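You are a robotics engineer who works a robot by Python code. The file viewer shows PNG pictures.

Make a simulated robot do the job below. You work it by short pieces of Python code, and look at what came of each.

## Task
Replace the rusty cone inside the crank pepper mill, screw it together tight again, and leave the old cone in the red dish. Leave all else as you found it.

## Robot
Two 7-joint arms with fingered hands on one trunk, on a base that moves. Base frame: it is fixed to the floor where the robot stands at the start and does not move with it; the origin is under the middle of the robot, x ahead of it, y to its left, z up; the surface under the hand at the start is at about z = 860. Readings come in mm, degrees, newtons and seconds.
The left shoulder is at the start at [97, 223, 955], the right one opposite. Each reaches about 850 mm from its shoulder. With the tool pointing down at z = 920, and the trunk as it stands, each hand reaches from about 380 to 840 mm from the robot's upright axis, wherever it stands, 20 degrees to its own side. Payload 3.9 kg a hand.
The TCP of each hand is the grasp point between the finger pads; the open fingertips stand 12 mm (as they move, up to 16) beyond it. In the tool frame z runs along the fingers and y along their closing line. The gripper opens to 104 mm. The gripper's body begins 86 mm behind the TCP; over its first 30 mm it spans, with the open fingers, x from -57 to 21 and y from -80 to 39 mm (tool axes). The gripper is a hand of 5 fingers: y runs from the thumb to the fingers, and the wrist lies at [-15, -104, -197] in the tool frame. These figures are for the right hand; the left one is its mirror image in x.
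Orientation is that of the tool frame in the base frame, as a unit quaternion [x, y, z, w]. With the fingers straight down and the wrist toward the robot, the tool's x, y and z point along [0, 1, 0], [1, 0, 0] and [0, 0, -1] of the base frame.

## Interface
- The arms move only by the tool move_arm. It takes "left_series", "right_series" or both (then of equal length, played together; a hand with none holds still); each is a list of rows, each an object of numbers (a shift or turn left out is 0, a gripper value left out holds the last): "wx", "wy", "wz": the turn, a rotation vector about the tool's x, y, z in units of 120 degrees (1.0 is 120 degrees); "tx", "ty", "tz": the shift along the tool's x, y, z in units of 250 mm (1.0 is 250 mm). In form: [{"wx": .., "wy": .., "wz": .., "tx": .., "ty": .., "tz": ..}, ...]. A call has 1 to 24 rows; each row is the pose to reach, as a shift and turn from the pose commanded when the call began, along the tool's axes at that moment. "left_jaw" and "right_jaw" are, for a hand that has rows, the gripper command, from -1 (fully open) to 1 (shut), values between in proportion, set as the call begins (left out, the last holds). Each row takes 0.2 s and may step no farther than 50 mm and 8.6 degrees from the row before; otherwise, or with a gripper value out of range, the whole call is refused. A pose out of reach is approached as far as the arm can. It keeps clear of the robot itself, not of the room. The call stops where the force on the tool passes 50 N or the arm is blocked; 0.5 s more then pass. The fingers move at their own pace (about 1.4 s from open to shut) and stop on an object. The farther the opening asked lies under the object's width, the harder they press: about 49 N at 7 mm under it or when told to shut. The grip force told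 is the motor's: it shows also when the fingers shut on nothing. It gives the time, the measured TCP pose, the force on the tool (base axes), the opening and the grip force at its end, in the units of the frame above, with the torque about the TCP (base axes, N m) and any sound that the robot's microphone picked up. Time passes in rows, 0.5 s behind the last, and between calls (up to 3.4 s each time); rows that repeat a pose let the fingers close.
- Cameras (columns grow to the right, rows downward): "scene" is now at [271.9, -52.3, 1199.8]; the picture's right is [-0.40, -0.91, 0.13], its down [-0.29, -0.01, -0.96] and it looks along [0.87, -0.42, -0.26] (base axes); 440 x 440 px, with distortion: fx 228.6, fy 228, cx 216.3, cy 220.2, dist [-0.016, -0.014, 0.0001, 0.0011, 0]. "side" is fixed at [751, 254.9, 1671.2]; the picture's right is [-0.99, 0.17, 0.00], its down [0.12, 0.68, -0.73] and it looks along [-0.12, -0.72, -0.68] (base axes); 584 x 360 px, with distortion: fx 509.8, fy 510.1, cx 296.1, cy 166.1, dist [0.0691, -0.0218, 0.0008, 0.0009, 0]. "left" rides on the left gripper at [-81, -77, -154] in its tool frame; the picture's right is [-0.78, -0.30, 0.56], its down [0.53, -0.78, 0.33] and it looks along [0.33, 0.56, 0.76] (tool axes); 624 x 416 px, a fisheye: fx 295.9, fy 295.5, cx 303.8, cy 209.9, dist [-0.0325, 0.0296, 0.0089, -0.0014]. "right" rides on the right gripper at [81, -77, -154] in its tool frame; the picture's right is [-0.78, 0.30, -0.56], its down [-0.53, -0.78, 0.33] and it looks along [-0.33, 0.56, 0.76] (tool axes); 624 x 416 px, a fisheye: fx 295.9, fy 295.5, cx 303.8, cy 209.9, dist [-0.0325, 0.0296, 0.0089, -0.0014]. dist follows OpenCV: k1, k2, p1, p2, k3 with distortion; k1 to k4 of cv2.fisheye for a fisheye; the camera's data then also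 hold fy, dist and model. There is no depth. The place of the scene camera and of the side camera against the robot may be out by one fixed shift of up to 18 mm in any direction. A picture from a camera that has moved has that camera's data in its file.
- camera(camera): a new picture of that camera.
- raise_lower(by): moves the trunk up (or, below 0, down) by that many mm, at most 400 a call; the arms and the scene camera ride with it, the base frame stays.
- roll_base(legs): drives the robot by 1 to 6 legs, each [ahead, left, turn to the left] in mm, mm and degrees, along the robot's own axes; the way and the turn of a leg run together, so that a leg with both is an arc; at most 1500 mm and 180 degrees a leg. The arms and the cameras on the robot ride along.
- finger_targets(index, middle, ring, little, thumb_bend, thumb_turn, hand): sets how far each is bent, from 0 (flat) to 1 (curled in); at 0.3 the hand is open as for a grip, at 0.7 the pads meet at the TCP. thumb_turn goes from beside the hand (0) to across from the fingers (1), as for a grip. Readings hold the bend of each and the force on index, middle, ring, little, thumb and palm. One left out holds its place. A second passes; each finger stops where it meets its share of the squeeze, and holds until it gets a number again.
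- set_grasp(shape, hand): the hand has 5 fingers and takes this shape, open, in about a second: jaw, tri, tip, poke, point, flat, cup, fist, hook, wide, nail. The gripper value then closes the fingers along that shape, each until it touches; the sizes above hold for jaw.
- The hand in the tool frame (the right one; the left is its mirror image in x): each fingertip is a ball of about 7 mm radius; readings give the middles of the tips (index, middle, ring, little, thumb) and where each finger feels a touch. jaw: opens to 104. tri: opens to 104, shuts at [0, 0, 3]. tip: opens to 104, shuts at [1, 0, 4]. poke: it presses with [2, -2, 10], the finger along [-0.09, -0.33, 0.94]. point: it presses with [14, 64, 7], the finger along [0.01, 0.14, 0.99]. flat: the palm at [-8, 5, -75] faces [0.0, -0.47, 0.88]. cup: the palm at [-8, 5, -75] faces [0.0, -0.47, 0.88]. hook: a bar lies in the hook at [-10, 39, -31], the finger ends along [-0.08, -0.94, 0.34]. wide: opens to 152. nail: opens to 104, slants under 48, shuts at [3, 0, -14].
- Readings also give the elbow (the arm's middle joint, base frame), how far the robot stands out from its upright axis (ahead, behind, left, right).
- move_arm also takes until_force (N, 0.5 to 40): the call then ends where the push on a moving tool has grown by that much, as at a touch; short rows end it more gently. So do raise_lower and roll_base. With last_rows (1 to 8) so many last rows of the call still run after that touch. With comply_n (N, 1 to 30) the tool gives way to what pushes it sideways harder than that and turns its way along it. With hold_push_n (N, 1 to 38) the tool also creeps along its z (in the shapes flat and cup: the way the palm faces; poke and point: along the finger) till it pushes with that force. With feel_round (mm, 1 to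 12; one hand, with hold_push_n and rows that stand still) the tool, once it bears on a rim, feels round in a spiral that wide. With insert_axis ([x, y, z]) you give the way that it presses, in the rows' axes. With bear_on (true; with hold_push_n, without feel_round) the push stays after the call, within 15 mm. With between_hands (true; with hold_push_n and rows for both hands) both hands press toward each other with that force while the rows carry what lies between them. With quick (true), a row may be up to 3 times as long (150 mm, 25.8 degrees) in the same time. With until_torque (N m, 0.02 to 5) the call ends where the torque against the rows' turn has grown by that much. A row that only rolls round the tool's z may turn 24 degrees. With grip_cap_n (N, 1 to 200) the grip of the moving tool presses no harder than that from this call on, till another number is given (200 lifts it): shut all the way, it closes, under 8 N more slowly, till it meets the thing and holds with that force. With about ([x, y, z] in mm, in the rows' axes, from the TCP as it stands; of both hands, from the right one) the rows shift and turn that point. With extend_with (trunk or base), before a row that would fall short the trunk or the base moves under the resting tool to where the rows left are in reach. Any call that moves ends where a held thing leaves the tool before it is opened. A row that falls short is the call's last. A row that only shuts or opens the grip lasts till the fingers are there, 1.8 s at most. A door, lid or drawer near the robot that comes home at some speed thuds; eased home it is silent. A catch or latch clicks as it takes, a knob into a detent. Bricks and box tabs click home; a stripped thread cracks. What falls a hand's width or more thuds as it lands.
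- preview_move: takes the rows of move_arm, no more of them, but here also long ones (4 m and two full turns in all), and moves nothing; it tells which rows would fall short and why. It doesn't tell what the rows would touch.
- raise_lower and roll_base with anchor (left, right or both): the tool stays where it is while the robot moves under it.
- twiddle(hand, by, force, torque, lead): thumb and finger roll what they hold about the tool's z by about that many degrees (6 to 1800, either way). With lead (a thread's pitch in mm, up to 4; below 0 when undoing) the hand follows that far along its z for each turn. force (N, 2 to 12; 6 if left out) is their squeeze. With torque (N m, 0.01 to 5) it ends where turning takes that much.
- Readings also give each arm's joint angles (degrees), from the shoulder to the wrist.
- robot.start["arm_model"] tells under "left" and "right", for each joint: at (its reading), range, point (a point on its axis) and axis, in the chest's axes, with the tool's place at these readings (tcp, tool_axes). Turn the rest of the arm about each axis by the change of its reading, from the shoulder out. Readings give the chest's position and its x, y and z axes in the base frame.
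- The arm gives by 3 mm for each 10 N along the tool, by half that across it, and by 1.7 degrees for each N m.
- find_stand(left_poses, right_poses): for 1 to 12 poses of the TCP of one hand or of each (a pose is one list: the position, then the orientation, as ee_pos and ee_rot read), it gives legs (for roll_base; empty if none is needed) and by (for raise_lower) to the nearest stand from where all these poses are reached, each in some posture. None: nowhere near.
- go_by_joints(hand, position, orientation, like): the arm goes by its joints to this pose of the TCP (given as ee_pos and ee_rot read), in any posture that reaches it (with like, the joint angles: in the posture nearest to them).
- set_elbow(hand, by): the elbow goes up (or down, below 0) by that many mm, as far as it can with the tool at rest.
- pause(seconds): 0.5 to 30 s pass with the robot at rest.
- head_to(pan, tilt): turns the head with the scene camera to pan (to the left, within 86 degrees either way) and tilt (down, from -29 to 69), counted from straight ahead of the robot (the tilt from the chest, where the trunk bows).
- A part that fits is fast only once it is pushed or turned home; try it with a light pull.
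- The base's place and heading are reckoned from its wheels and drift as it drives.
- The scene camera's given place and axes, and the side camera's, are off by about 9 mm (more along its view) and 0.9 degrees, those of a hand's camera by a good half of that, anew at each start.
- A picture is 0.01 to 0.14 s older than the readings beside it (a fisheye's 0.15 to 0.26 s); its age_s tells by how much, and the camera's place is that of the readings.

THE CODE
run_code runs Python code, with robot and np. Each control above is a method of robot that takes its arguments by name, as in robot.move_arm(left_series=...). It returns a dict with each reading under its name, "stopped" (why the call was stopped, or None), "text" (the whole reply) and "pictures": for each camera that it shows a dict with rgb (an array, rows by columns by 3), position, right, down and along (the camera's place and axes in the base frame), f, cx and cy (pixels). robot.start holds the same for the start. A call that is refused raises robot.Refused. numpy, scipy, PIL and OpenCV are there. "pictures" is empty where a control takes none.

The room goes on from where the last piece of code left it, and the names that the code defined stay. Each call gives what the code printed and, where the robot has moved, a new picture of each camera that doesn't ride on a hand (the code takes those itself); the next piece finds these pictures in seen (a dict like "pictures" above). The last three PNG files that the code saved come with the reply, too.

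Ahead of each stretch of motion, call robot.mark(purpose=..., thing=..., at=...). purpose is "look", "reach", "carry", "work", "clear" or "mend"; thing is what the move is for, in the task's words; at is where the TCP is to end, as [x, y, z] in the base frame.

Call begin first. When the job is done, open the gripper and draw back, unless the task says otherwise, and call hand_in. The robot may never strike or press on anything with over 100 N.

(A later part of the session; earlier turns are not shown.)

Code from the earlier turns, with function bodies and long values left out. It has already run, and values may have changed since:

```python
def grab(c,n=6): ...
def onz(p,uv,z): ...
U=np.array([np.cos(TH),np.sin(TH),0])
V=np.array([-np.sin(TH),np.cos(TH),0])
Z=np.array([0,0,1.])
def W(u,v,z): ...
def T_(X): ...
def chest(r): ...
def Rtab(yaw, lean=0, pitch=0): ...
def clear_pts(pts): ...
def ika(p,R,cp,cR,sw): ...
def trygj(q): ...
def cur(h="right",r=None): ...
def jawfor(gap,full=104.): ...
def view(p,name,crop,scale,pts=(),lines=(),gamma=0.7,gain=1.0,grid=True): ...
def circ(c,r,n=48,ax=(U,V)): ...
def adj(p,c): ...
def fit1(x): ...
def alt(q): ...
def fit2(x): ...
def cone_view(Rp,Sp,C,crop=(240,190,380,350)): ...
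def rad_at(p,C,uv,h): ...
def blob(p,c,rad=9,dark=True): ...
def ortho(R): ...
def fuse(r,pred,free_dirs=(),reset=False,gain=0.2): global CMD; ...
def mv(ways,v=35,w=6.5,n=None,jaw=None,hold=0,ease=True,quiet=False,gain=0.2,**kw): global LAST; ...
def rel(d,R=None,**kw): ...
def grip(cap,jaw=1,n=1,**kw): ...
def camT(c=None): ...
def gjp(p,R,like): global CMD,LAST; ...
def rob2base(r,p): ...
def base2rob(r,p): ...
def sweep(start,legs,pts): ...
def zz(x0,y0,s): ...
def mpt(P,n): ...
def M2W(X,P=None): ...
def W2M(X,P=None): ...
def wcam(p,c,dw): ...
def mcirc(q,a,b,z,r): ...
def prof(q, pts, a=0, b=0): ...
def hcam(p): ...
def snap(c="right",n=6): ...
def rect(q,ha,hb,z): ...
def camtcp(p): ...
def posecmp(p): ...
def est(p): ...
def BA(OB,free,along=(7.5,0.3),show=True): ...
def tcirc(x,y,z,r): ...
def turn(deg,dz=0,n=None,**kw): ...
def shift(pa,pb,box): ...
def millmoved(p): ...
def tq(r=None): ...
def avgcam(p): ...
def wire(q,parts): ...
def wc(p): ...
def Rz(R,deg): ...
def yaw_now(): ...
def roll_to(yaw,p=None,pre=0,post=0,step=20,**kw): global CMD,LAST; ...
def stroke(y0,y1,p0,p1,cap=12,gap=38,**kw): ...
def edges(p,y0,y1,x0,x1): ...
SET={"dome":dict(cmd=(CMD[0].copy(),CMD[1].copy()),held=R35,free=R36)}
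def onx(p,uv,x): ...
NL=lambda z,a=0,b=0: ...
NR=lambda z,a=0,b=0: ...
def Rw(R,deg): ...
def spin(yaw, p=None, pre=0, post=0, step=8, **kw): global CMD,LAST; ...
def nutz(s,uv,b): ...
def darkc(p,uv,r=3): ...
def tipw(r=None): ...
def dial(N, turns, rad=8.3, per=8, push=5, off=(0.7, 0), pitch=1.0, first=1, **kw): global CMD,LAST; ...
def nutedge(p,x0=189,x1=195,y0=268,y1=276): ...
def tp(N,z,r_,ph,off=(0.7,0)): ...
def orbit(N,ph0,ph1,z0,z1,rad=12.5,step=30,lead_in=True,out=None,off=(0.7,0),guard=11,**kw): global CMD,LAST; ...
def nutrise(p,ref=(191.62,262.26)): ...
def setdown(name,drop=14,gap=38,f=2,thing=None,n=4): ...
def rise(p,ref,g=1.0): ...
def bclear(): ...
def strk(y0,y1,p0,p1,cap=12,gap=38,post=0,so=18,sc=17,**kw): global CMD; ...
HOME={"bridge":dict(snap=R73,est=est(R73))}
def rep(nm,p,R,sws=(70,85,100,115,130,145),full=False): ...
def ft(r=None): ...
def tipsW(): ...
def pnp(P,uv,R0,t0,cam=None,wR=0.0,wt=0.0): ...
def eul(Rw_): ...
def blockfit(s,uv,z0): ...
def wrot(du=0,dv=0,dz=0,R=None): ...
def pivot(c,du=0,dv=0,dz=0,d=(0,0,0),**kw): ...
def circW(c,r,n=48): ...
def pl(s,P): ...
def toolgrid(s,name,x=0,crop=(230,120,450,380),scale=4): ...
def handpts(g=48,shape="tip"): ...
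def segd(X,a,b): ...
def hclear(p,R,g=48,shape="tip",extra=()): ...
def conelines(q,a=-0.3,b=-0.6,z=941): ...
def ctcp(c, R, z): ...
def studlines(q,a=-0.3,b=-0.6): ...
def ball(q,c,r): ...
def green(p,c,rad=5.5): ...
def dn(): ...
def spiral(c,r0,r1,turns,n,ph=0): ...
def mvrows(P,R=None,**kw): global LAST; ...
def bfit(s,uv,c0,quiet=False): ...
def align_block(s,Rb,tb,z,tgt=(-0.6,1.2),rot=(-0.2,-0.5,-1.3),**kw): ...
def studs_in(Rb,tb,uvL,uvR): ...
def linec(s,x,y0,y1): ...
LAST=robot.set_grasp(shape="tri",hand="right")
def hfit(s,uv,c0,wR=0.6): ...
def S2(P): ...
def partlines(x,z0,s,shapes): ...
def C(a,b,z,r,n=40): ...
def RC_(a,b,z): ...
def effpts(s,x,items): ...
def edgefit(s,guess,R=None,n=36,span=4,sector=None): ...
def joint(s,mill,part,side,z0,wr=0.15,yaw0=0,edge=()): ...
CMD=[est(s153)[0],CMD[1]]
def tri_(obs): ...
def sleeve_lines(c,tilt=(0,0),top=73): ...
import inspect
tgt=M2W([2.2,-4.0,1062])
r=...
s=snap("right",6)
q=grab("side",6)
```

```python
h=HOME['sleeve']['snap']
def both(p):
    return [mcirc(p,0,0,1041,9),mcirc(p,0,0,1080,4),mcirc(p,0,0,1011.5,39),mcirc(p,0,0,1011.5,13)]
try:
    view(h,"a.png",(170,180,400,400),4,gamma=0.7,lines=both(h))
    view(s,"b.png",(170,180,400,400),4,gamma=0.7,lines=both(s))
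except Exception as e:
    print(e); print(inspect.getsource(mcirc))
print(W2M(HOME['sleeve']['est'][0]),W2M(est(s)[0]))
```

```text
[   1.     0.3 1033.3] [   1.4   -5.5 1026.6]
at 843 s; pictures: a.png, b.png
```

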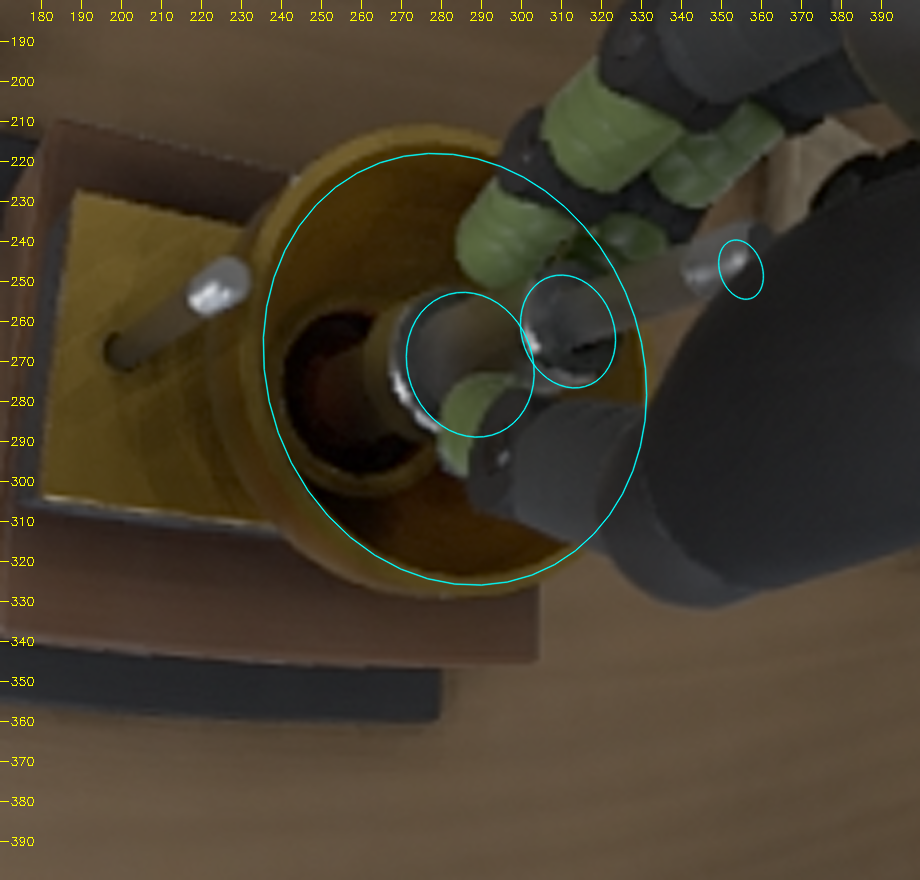

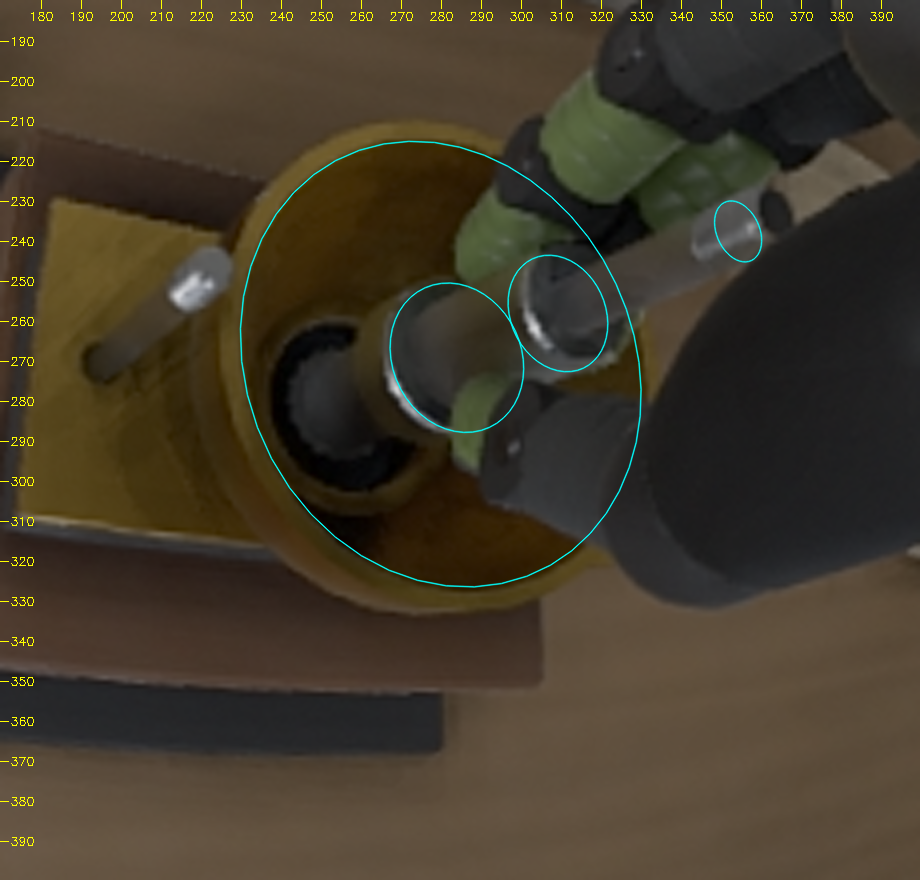

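```python
robot.mark(purpose="clear",thing="sleeve",at=M2W([1,-2,1105]).tolist())
grip(None,jaw=jawfor(40),n=2)
print(tipsW() if callable(tipsW) else '')
print(SET['bridge']['cmd'][1].T@np.c_[U,V,Z], Rtab(2).T@np.c_[U,V,Z])
cp,cR=chest(LAST)
rep("bridge",SET['bridge']['cmd'][0],SET['bridge']['cmd'][1])
rep("bridge home",HOME['bridge']['est'][0],HOME['bridge']['est'][1])
view(SET['bridge']['free'],"a.png",(150,120,450,400),3,gamma=0.7)
view(HOME['bridge']['snap'],"b.png",(150,120,450,400),3,gamma=0.7)
view(SET['bridge']['held'],"c.png",(150,120,450,400),3,gamma=0.7)
```

```text
t 844.7 stop: None | tcp [ 464.  -242.8 1025.3] F [-0.2  0.4 -0.3] M [0.05, 0.0, 0.01] gap 41.7 grip 0.1 ff [0.0, 0.0, 0.1, 0.0, 0.0, 0.0]
   q [56.4, 51.7, -38.2, 64.8, 51.7, -62.8, 15.8] sw 121 board 67 elbow [  54.4 -175.6 1166.1] chestz 1270.9
   >> right joints allow a turn about the tool's z of: [90.0, -50.0]
   tips [7.9, 27.3, 3.8] [-0.4, -27.9, 2.3]
[[  30.6   -6.8 1023. ]
 [  24.6  -22.1 1021.5]
 [ -15.5  -25.6 1080.9]
 [ -20.6  -35.  1085.7]
 [ -24.     4.8 1021.6]]
[[-0.  1.  0.]
 [ 1.  0.  0.]
 [ 0.  0. -1.]] [[-0.  1.  0.]
 [ 1.  0.  0.]
 [ 0.  0. -1.]]
bridge         537  | 102/ 36(j3) |  98/ 57(j3) |  99/ 68(j4) | 107/ 64(j6) | 120/ 57(j6) | 138/ 50(j2) 
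bridge home    579  | 106/ 31(j3) |  94/ 52(j4) |  83/ 52(j4) |  69/ 52(j4) |  57/ 48(j6) |  49/ 42(j6)
at 845 s; pictures: scene, side, a.png, b.png, c.png
```

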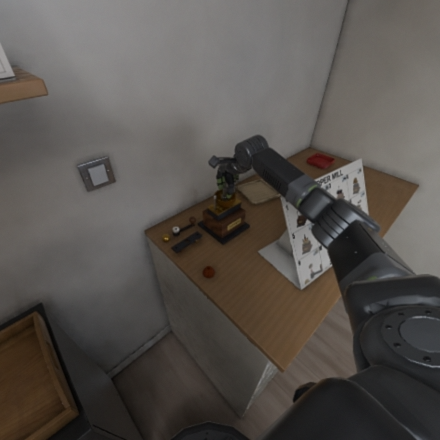

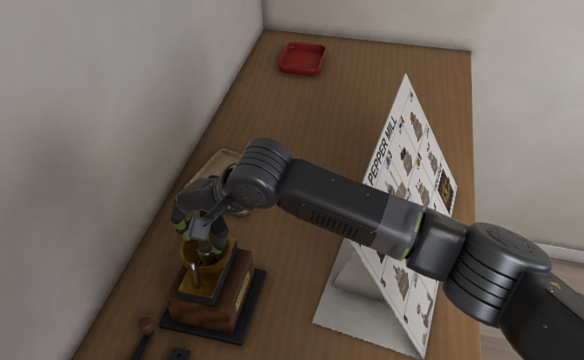

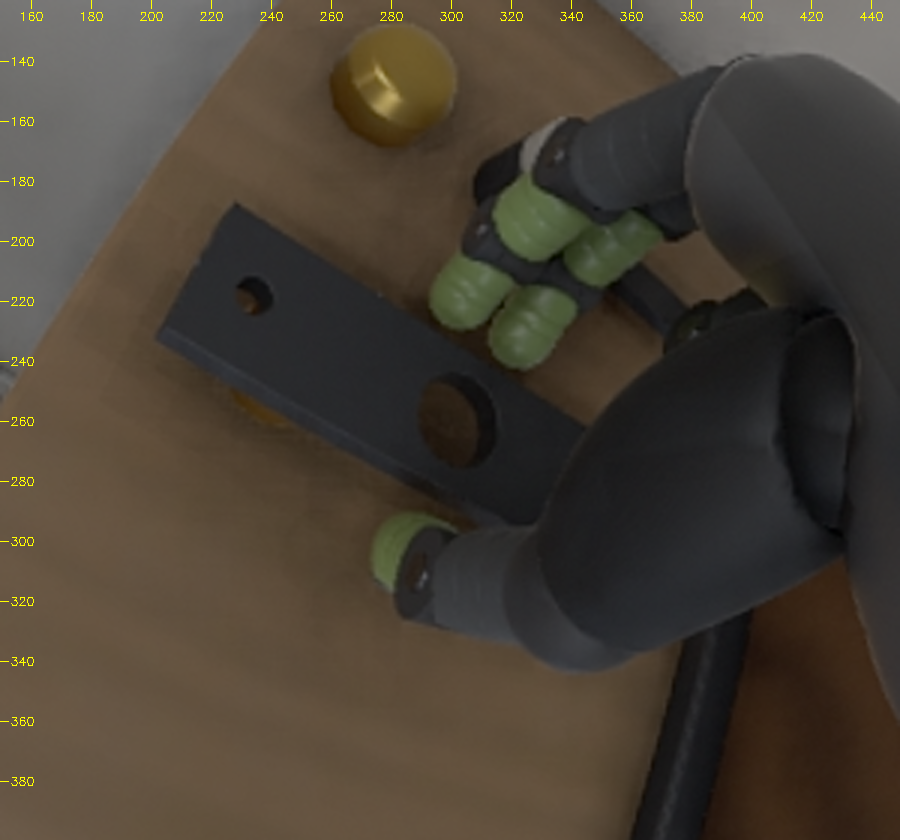

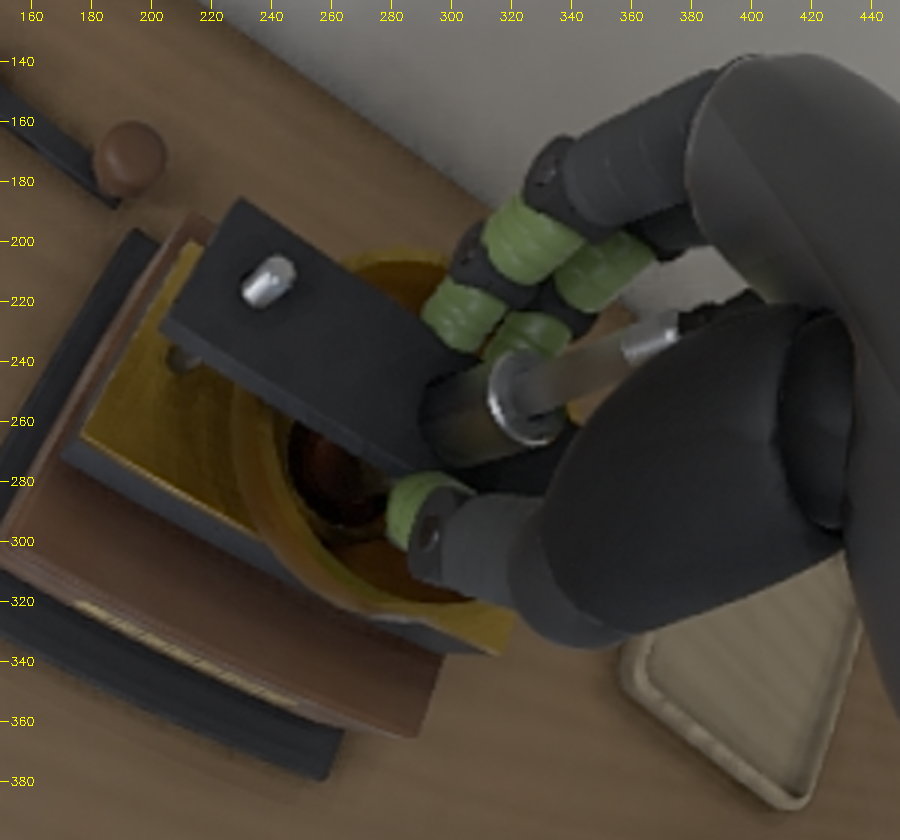

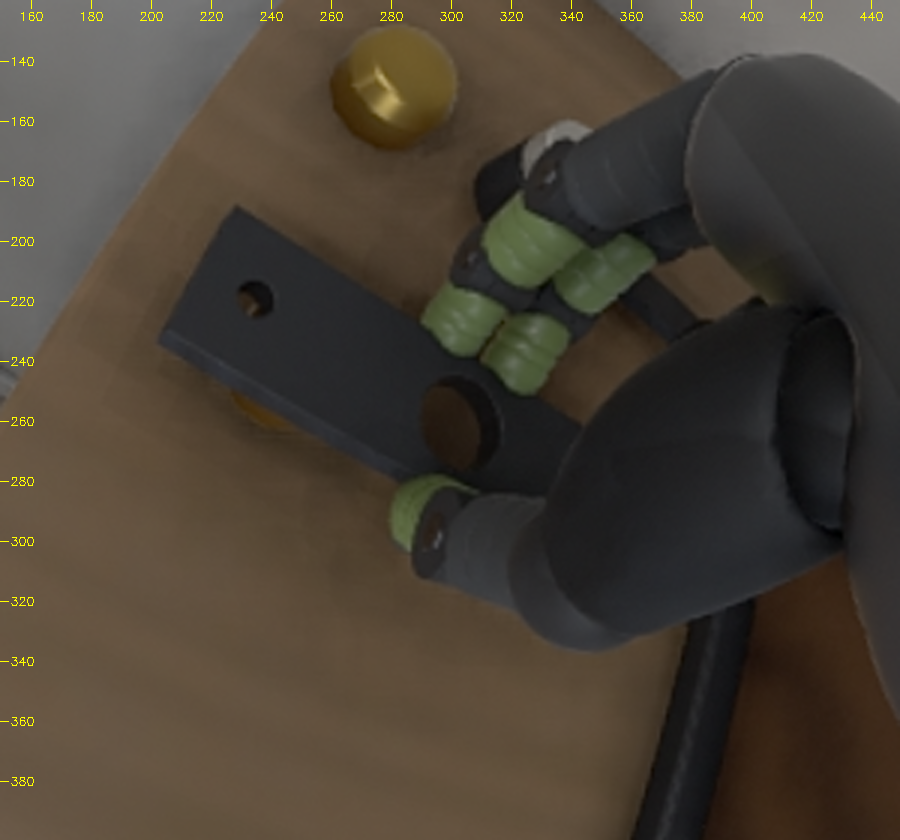

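```python
pb,Rb=SET['bridge']['cmd']
r=mv([(M2W([2,-4,1102]),None)],v=30,until_force=None) if False else mv([(M2W([2,-4,1102]),None)],v=28)
assert r["stopped"] is None
robot.mark(purpose="reach",thing="bridge",at=pb.tolist())
r=mv([(W(467,-150,1100),Rtab(-8)),(W(470,-78,1030),Rtab(0)),(pb+Z*18,Rb)],v=40,hold=1)
s=snap("right",6)
view(s,"a.png",(150,120,450,400),3,gamma=0.7)
print(T_(est(s)[0]),T_(est(SET['bridge']['free'])[0]),T_(est(SET['bridge']['held'])[0]))
```

```text
t 845.9 stop: None | tcp [ 465.4 -242.1 1101.7] F [-0.1 -0.1  0.6] M [-0.01, -0.01, -0.01] gap 41.7 grip 0.1 ff [0.0, 0.1, 0.1, 0.0, 0.0, 0.0]
   q [64.5, 51.8, -37.1, 65.7, 52.0, -72.1, 14.5] sw 125 board 116 elbow [  66.1 -175.1 1195.2] chestz 1270.9
   >> right joints allow a turn about the tool's z of: [90.0, -50.0]
t 848.5 stop: None | tcp [470.8 -66.  900.3] F [-0.1  0.3  0.4] M [0.02, 0.01, 0.0] gap 41.7 grip 0.1 ff [0.0, 0.0, 0.0, 0.0, 0.0, 0.0]
   q [44.8, 41.2, -43.8, 73.6, 48.1, -55.0, 12.1] sw 119 board 111 elbow [  65.3 -132.  1100.2] chestz 1272.6
   >> right joints allow a turn about the tool's z of: [110.0, -60.0]
[469.7 -66.2 899.9] [472.7 -68.8 883.6] [472.8 -68.2 883.9]
at 848 s; pictures: scene, side, a.png
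```

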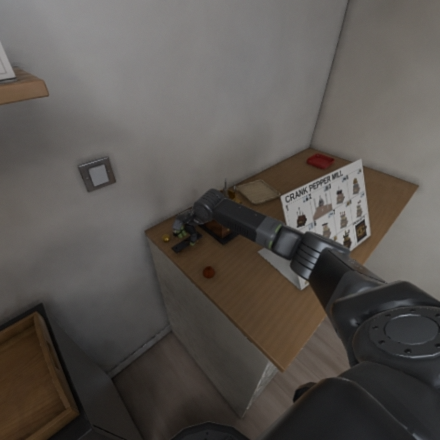

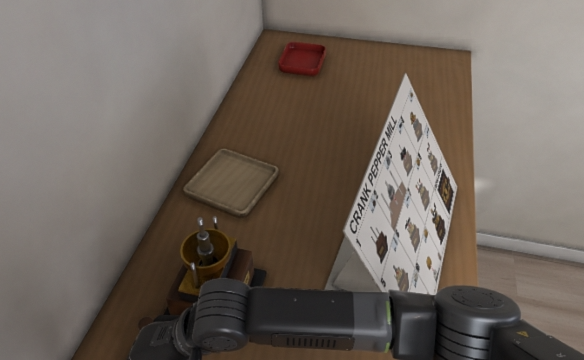

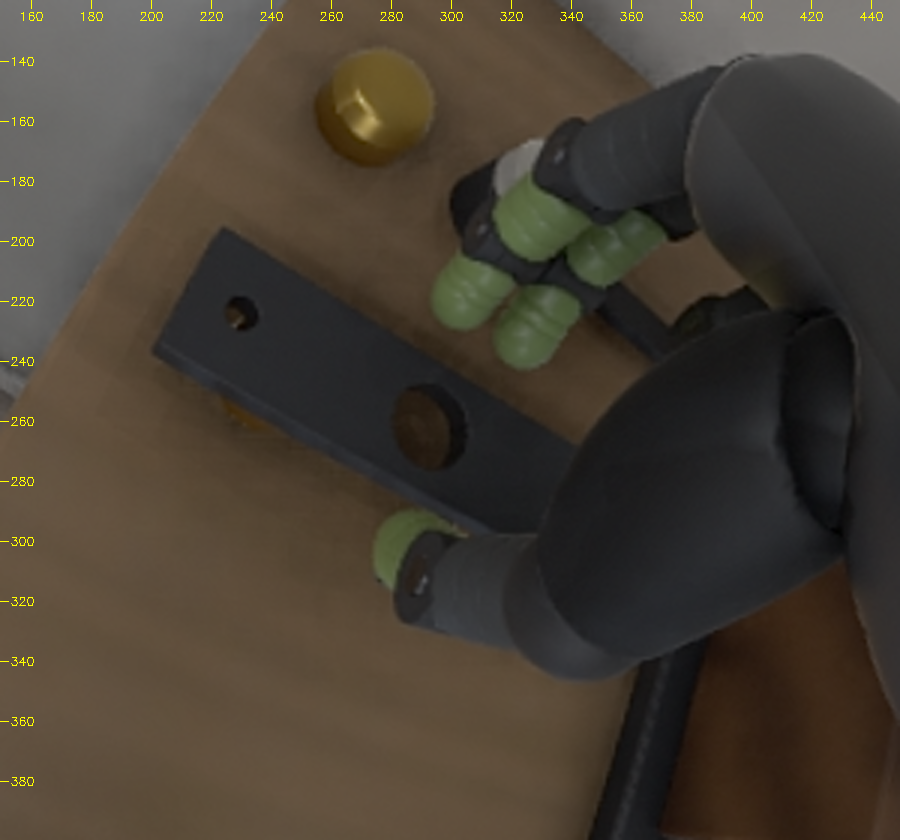

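```python
f=SET['bridge']['free']
def px(x,y,x0=150,y0=120,sc=3): return np.array([x0+(x+.5)/sc-.5,y0+(y+.5)/sc-.5])
for nm,p,pts in (("free",f,[px(237,204),px(254,296),px(457,420)]),("now",s,[px(222,228),px(240,314),px(429,427)])):
    c=wc(p); print(nm,[ (T_(onz(c,uv,882.5))-T_(est(p)[0])).round(1).tolist() for uv in pts])
h=HOME['bridge']['snap']; c=wc(h); print("home",[ (T_(onz(c,uv,1019.5))-T_(est(h)[0])).round(1).tolist() for uv in [px(241,198)]])
```

```text
free [[12.4, 60.3, -1.1], [-1.8, 48.5, -1.1], [0.1, 0.8, -1.1]]
now [[15.6, 58.8, -17.4], [1.6, 46.5, -17.4], [3.6, -1.6, -17.4]]
home [[14.6, 60.0, 0.0]]
at 848 s; pictures: none, as the robot has not moved
```

```python
r=rel(U*2.6-V*1.6-Z*16.5,n=4,ease=False,until_force=3,hold=1)
s=snap("right",6)
view(s,"a.png",(150,120,450,400),3,gamma=0.7)
print(T_(est(s)[0]),T_(CMD[0]))
```

```text
t 849.7 stop: None | tcp [473.3 -70.  884.6] F [ 0.5  1.2 -1. ] M [-0.01, -0.02, -0.02] gap 41.7 grip 0.0 ff [0.0, 0.1, 0.0, 0.0, 0.0, 0.0]
   q [44.5, 39.9, -44.0, 70.3, 48.2, -52.8, 10.4] sw 119 board 111 elbow [  65.6 -123.6 1097.6] chestz 1272.6
   >> right joints allow a turn about the tool's z of: [110.0, -60.0]
[472.8 -69.1 884. ] [473.3 -69.1 885.6]
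at 850 s; pictures: scene, side, a.png
```

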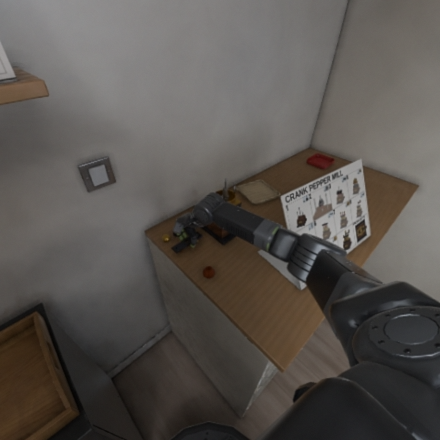

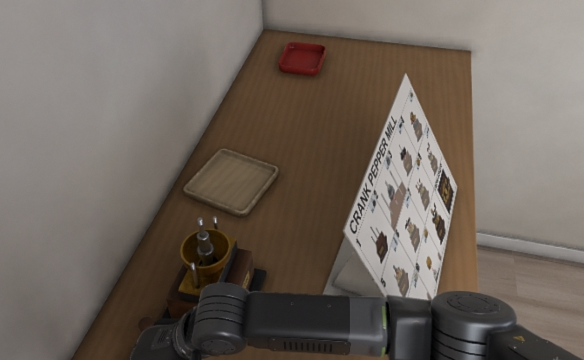

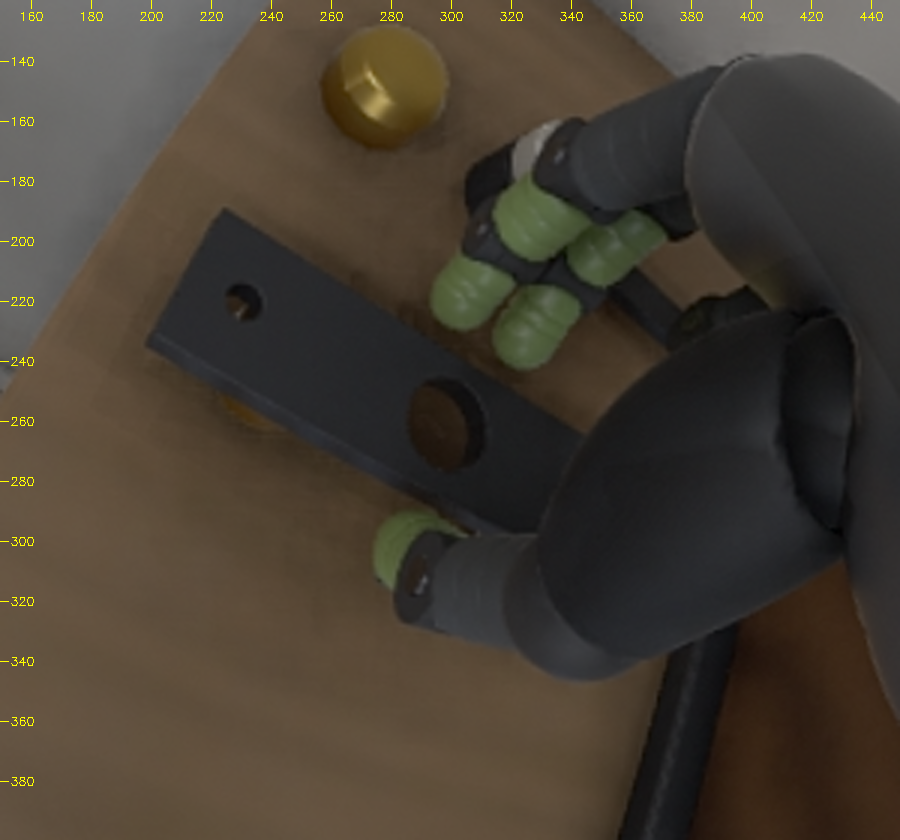

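```python
r=rel(-U*1.6+V*1.0-Z*1.0,n=1,ease=False,hold=4,jaw=1,grip_cap_n=20)
print(LAST["right_fingertips"])
s=snap("right",6)
view(s,"a.png",(150,120,450,400),3,gamma=0.7)
print(T_(est(s)[0]),T_(CMD[0]))
```

```text
t 851.7 stop: None | tcp [471.2 -69.8 884. ] F [-0.8  1.2 -0.4] M [-0.02, 0.0, -0.02] gap 24.4 grip 19.6 ff [9.1, 8.1, 0.0, 0.0, 17.7, 0.0]
   q [44.3, 40.1, -44.0, 70.8, 48.0, -52.8, 10.7] sw 119 board 111 elbow [  67.2 -129.5 1097.9] chestz 1272.6
   >> right_touch: [[9.2, 13.2, 3.7], [-9.1, 14.1, 3.2], -, -, [0.0, -16.1, 3.7]]
   >> right joints allow a turn about the tool's z of: [110.0, -60.0]
[[9.3, 17.5, 3.9], [-8.9, 17.4, 3.6], [-25.3, -6.9, -63.4], [-36.2, -7.2, -69.9], [-0.5, -21.5, 2.8]]
[471.1 -69.2 883.9] [471.7 -68.1 884.6]
at 852 s; pictures: scene, side, a.png
```

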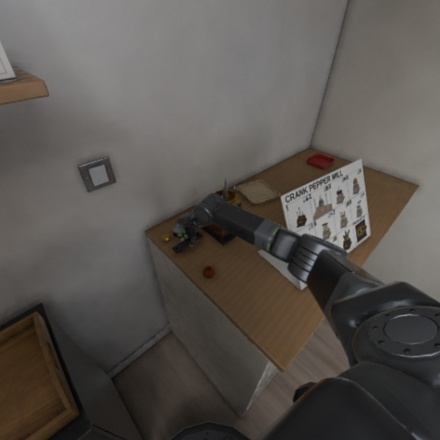

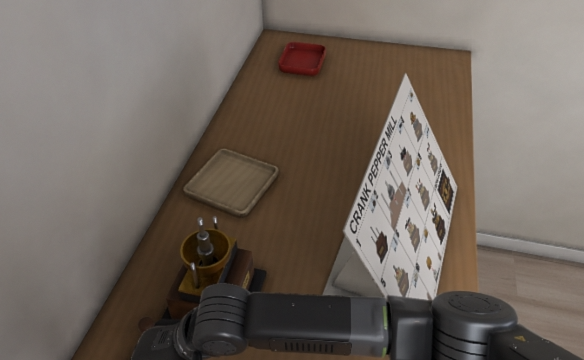

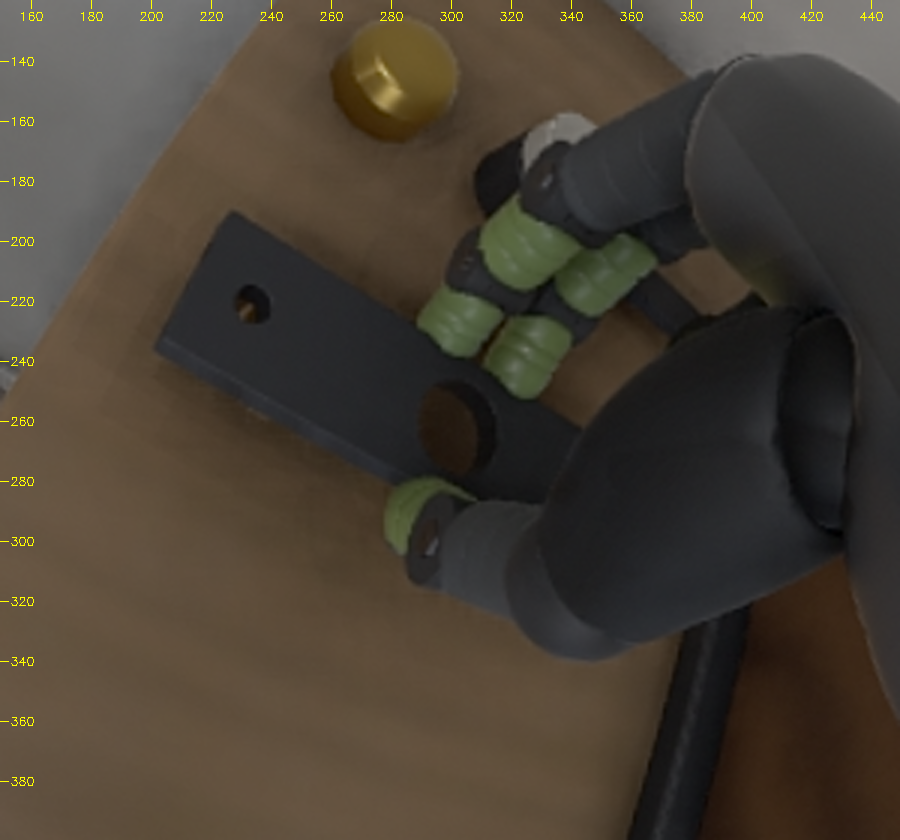

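```python
Rh=Rtab(0.7)
robot.mark(purpose="carry",thing="bridge",at=M2W([1.5,-1.2,1019.5]).tolist())
r=rel(Z*14,n=3,ease=False,until_force=None) if False else rel(Z*14,n=3,ease=False)
s=snap("right",4); view(s,"c.png",(150,120,450,400),3,gamma=0.7)
ok=LAST["right_finger_gap"]>22 and min(LAST["right_finger forces"][:2])>3
if ok:
    r=mv([(W(470,-72,1020),None),(W(467,-110,1098),Rh),(W(464,-180,1108),Rh),(M2W([1.5,-1.5,1102]),Rh)],v=32,hold=2)
    s=snap("right",6); q=grab("side",6)
    view(s,"a.png",(150,120,450,400),3,gamma=0.7)
    view(q,"b.png",(150,170,270,310),7,gamma=0.7)
    print(W2M(est(s)[0]),W2M(CMD[0]))
```

```text
t 852.7 stop: None | tcp [472.4 -68.2 899.2] F [-0.1 -0.7 -0.9] M [-0.04, -0.02, 0.02] gap 23.7 grip 20.2 ff [9.1, 8.5, 0.0, 0.0, 17.5, 0.0]
   q [45.8, 41.6, -45.3, 72.9, 49.0, -54.2, 12.2] sw 118 board 111 elbow [  63.1 -134.2 1104. ] chestz 1272.0
   >> right_touch: [[7.6, 12.6, 3.9], [-9.0, 14.0, 3.3], -, -, [-0.4, -16.6, 2.6]]
   >> right joints allow a turn about the tool's z of: [110.0, -60.0]
t 856.2 stop: None | tcp [ 463.5 -242.4 1102.8] F [ 0.8 -0.3 -1.5] M [0.01, -0.03, -0.03] gap 23.7 grip 19.7 ff [8.9, 8.4, 0.0, 0.2, 17.4, 0.0]
   q [68.9, 49.9, -36.7, 54.8, 65.0, -74.0, -14.5] sw 129 board 120 elbow [  80.9 -168.7 1209.4] chestz 1271.9
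   >> right_touch: [[7.3, 12.2, 3.8], [-9.4, 14.3, 2.8], -, -, [0.3, -15.3, 2.9]]
   >> right joints allow a turn about the tool's z of: [110.0, -30.0]
[   1.3   -4.  1103.4] [   1.5   -2.1 1102.2]
at 856 s; pictures: scene, side, c.png, a.png, b.png
```

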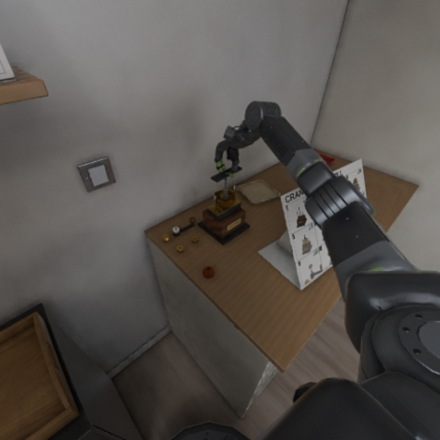

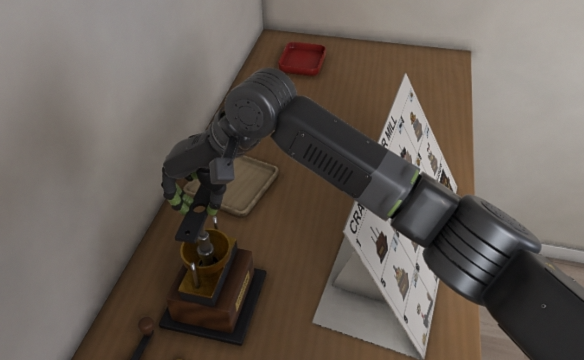

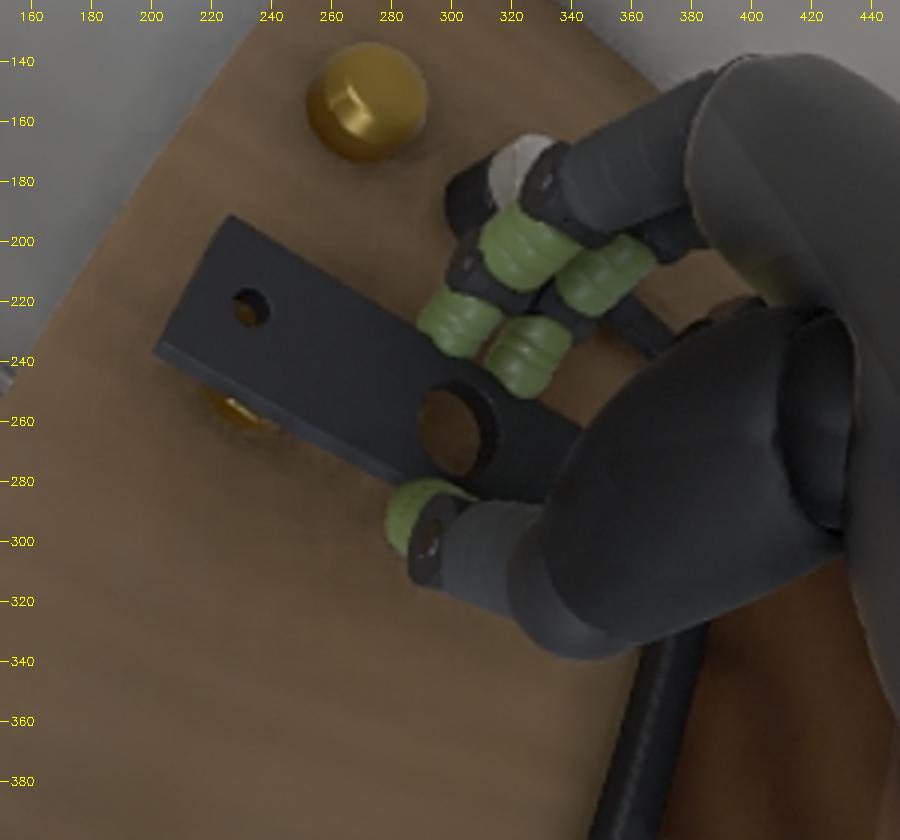

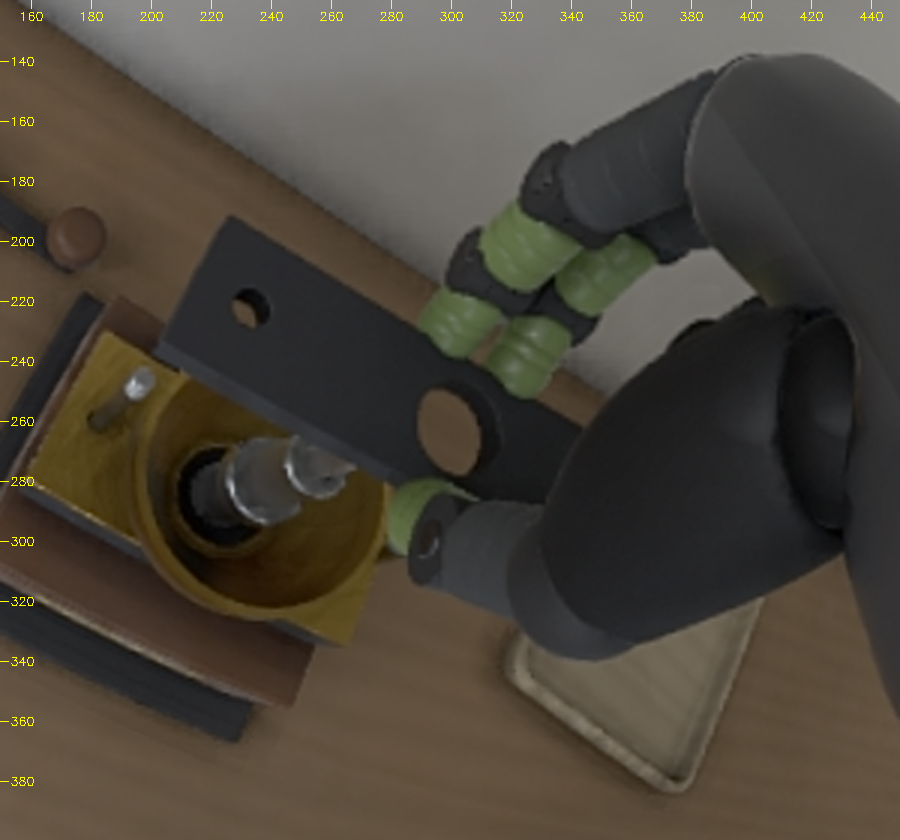

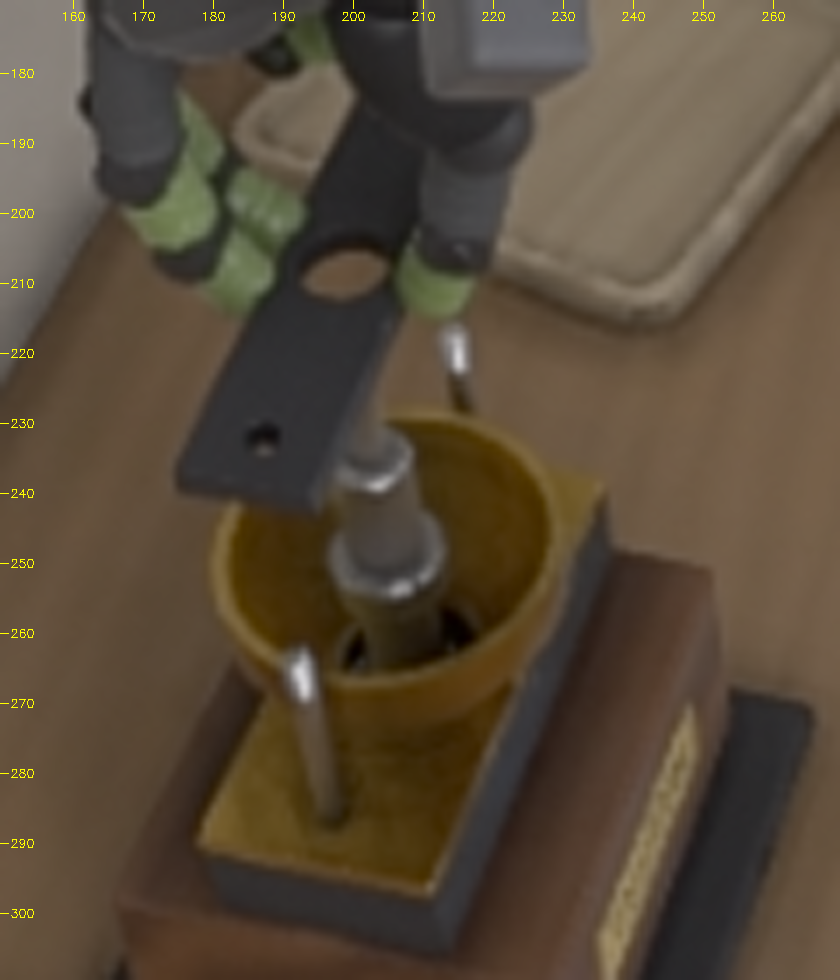

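```python
view(s,"a.png",(195,180,335,300),7,gamma=0.5)
view(q,"b.png",(168,178,222,250),14,gamma=0.55)
view(HOME['bridge']['snap'],"c.png",(195,180,335,300),7,gamma=0.5)
cp,cR=chest(LAST)
for sw in (100,105,110,115,120,129):
    o=ika(CMD[0],CMD[1],cp,cR,sw); o2=ika(M2W([1.5,-1.5,1019.5]),CMD[1],cp,cR,sw)
    print(sw,T_(o[1]).round(0).tolist()[:6] if sw==129 else '',clear_pts(o[1]).round(),clear_pts(o2[1]).round(), o[1][:,2].round())
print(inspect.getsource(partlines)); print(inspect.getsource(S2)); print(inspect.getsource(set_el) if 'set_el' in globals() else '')
```

```text
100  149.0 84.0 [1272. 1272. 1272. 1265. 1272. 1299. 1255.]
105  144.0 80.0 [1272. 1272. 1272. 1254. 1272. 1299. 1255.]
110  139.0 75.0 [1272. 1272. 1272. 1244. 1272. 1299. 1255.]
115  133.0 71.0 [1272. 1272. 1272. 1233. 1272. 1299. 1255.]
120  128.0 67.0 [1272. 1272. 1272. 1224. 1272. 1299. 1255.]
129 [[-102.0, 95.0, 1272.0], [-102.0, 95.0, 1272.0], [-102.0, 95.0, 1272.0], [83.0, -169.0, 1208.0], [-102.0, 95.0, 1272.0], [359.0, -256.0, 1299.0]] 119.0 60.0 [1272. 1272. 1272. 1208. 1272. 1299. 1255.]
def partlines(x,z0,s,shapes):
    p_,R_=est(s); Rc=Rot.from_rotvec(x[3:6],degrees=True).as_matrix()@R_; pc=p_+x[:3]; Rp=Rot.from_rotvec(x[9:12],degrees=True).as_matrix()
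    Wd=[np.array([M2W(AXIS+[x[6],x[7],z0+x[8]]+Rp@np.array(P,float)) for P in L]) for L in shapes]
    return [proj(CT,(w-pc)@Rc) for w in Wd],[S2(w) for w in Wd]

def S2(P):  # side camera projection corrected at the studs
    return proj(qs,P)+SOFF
at 856 s; pictures: a.png, b.png, c.png
```

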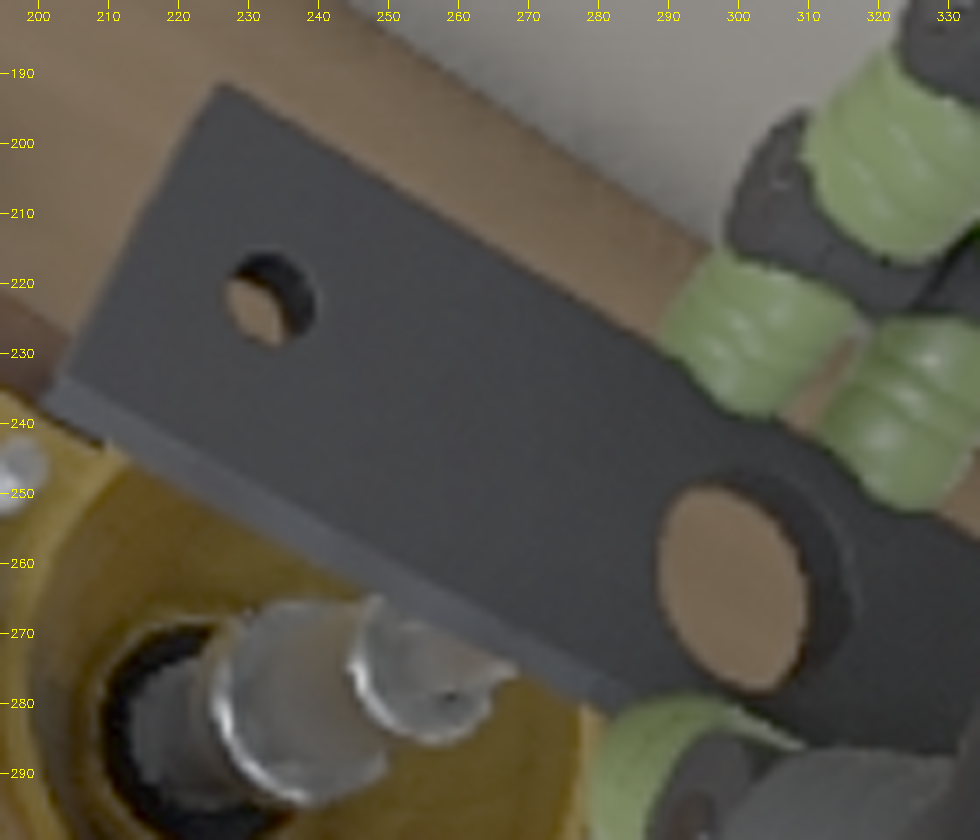

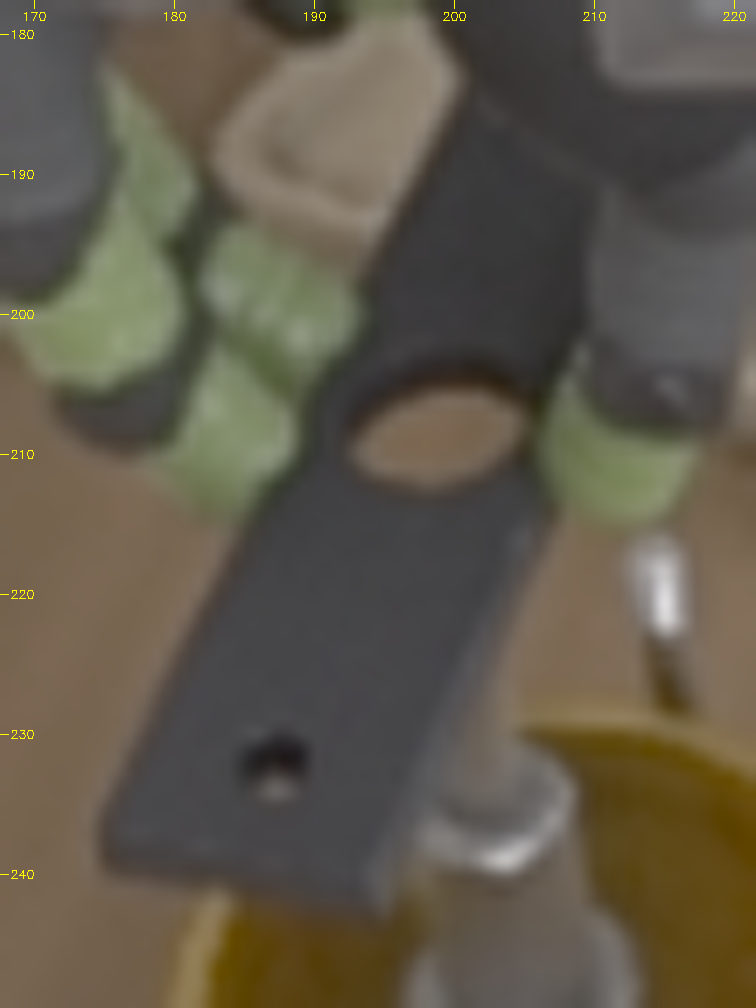

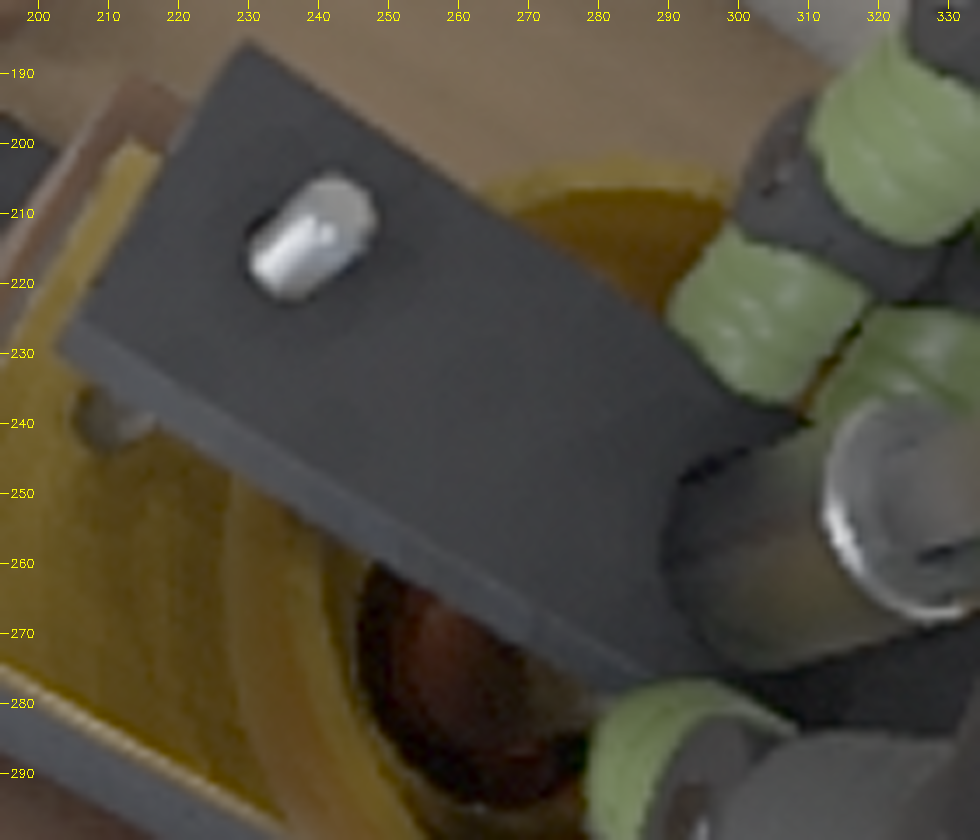

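```python
h7=lambda x,y:px(x,y,195,180,7); s14=lambda x,y:px(x,y,168,178,14)
BRP=[((14.6,59.8,0),h7(226,82)),((-14.6,59.8,0),h7(62,373)),((-14.6,59.8,-7),h7(41,403)),((0,47.8,0),h7(271,300)),((0,0,0),h7(757,580))]
BRE=[((-14.6,0,0),h7(625,690),(-0.49,0.87)),((14.6,15,0),h7(668,352),(-0.52,0.85))]
side=[((0,47.8,0),s14(276,766)),((14.6,59.8,0),s14(101,828)),((0,0,0),s14(437,420))]
mill=[((0,47.8,1030),px(140,381)),((0,0,1041),h7(428,672))]
x=joint(s,mill,BRP,side,1101,wr=0.1,edge=BRE)
BSH=[[(14.6,59.8,0),(-14.6,59.8,0),(-14.6,-59.8,0),(14.6,-59.8,0),(14.6,59.8,0)],[(-14.6,59.8,-7),(-14.6,-59.8,-7)],C(0,0,0,10),C(0,47.8,0,3.8),C(0,-47.8,0,3.8)]
L1,L2=partlines(x,1101,s,BSH)
view(s,"a.png",(185,180,335,300),7,gamma=0.5,lines=L1)
view(q,"b.png",(168,170,232,250),12,gamma=0.55,lines=L2)
# the same for the picture taken when the bridge was still on the mill
hs=HOME['bridge']['snap']
xh=joint(hs,[((0,47.8,1030),h7(338,208)),((0,0,1041),h7(925,505))],[((14.6,59.8,0),h7(249,40)),((-14.6,59.8,0),h7(76,315)),((-14.6,59.8,-7),h7(55,347)),((0,47.8,0),h7(290,252))],[],1019.5,wr=0.1,edge=[((-14.6,0,0),h7(655,680),(-0.53,0.85)),((14.6,15,0),h7(668,318),(-0.55,0.83))])
```

```text
res [1.5, 0.5, -1.6, -0.9, -0.7, -0.9, -0.0, 1.3, 0.0, -0.7, 0.8, 0.1, 0.0, 0.3, 0.1, -0.1, -1.2, 0.7, 0.5, -0.4, -0.4, 0.6]
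 cam corr [-0.4 -0.3 -1.6  0.  -0.2  0.2]  part a,b,z [  -0.2   -3.9 1101.2] rot [-1.2 -1.8  0.8]
res [0.5, 1.1, -0.6, -1.1, 0.6, -0.4, -0.7, 0.4, -0.2, -0.7, 0.2, 0.9, -0.7, 0.5]
 cam corr [ 0.  -0.7 -1.9 -0.2  0.2  0.4]  part a,b,z [   0.    -0.5 1019.8] rot [-3.3 -1.2 -2.1]
at 856 s; pictures: a.png, b.png
```

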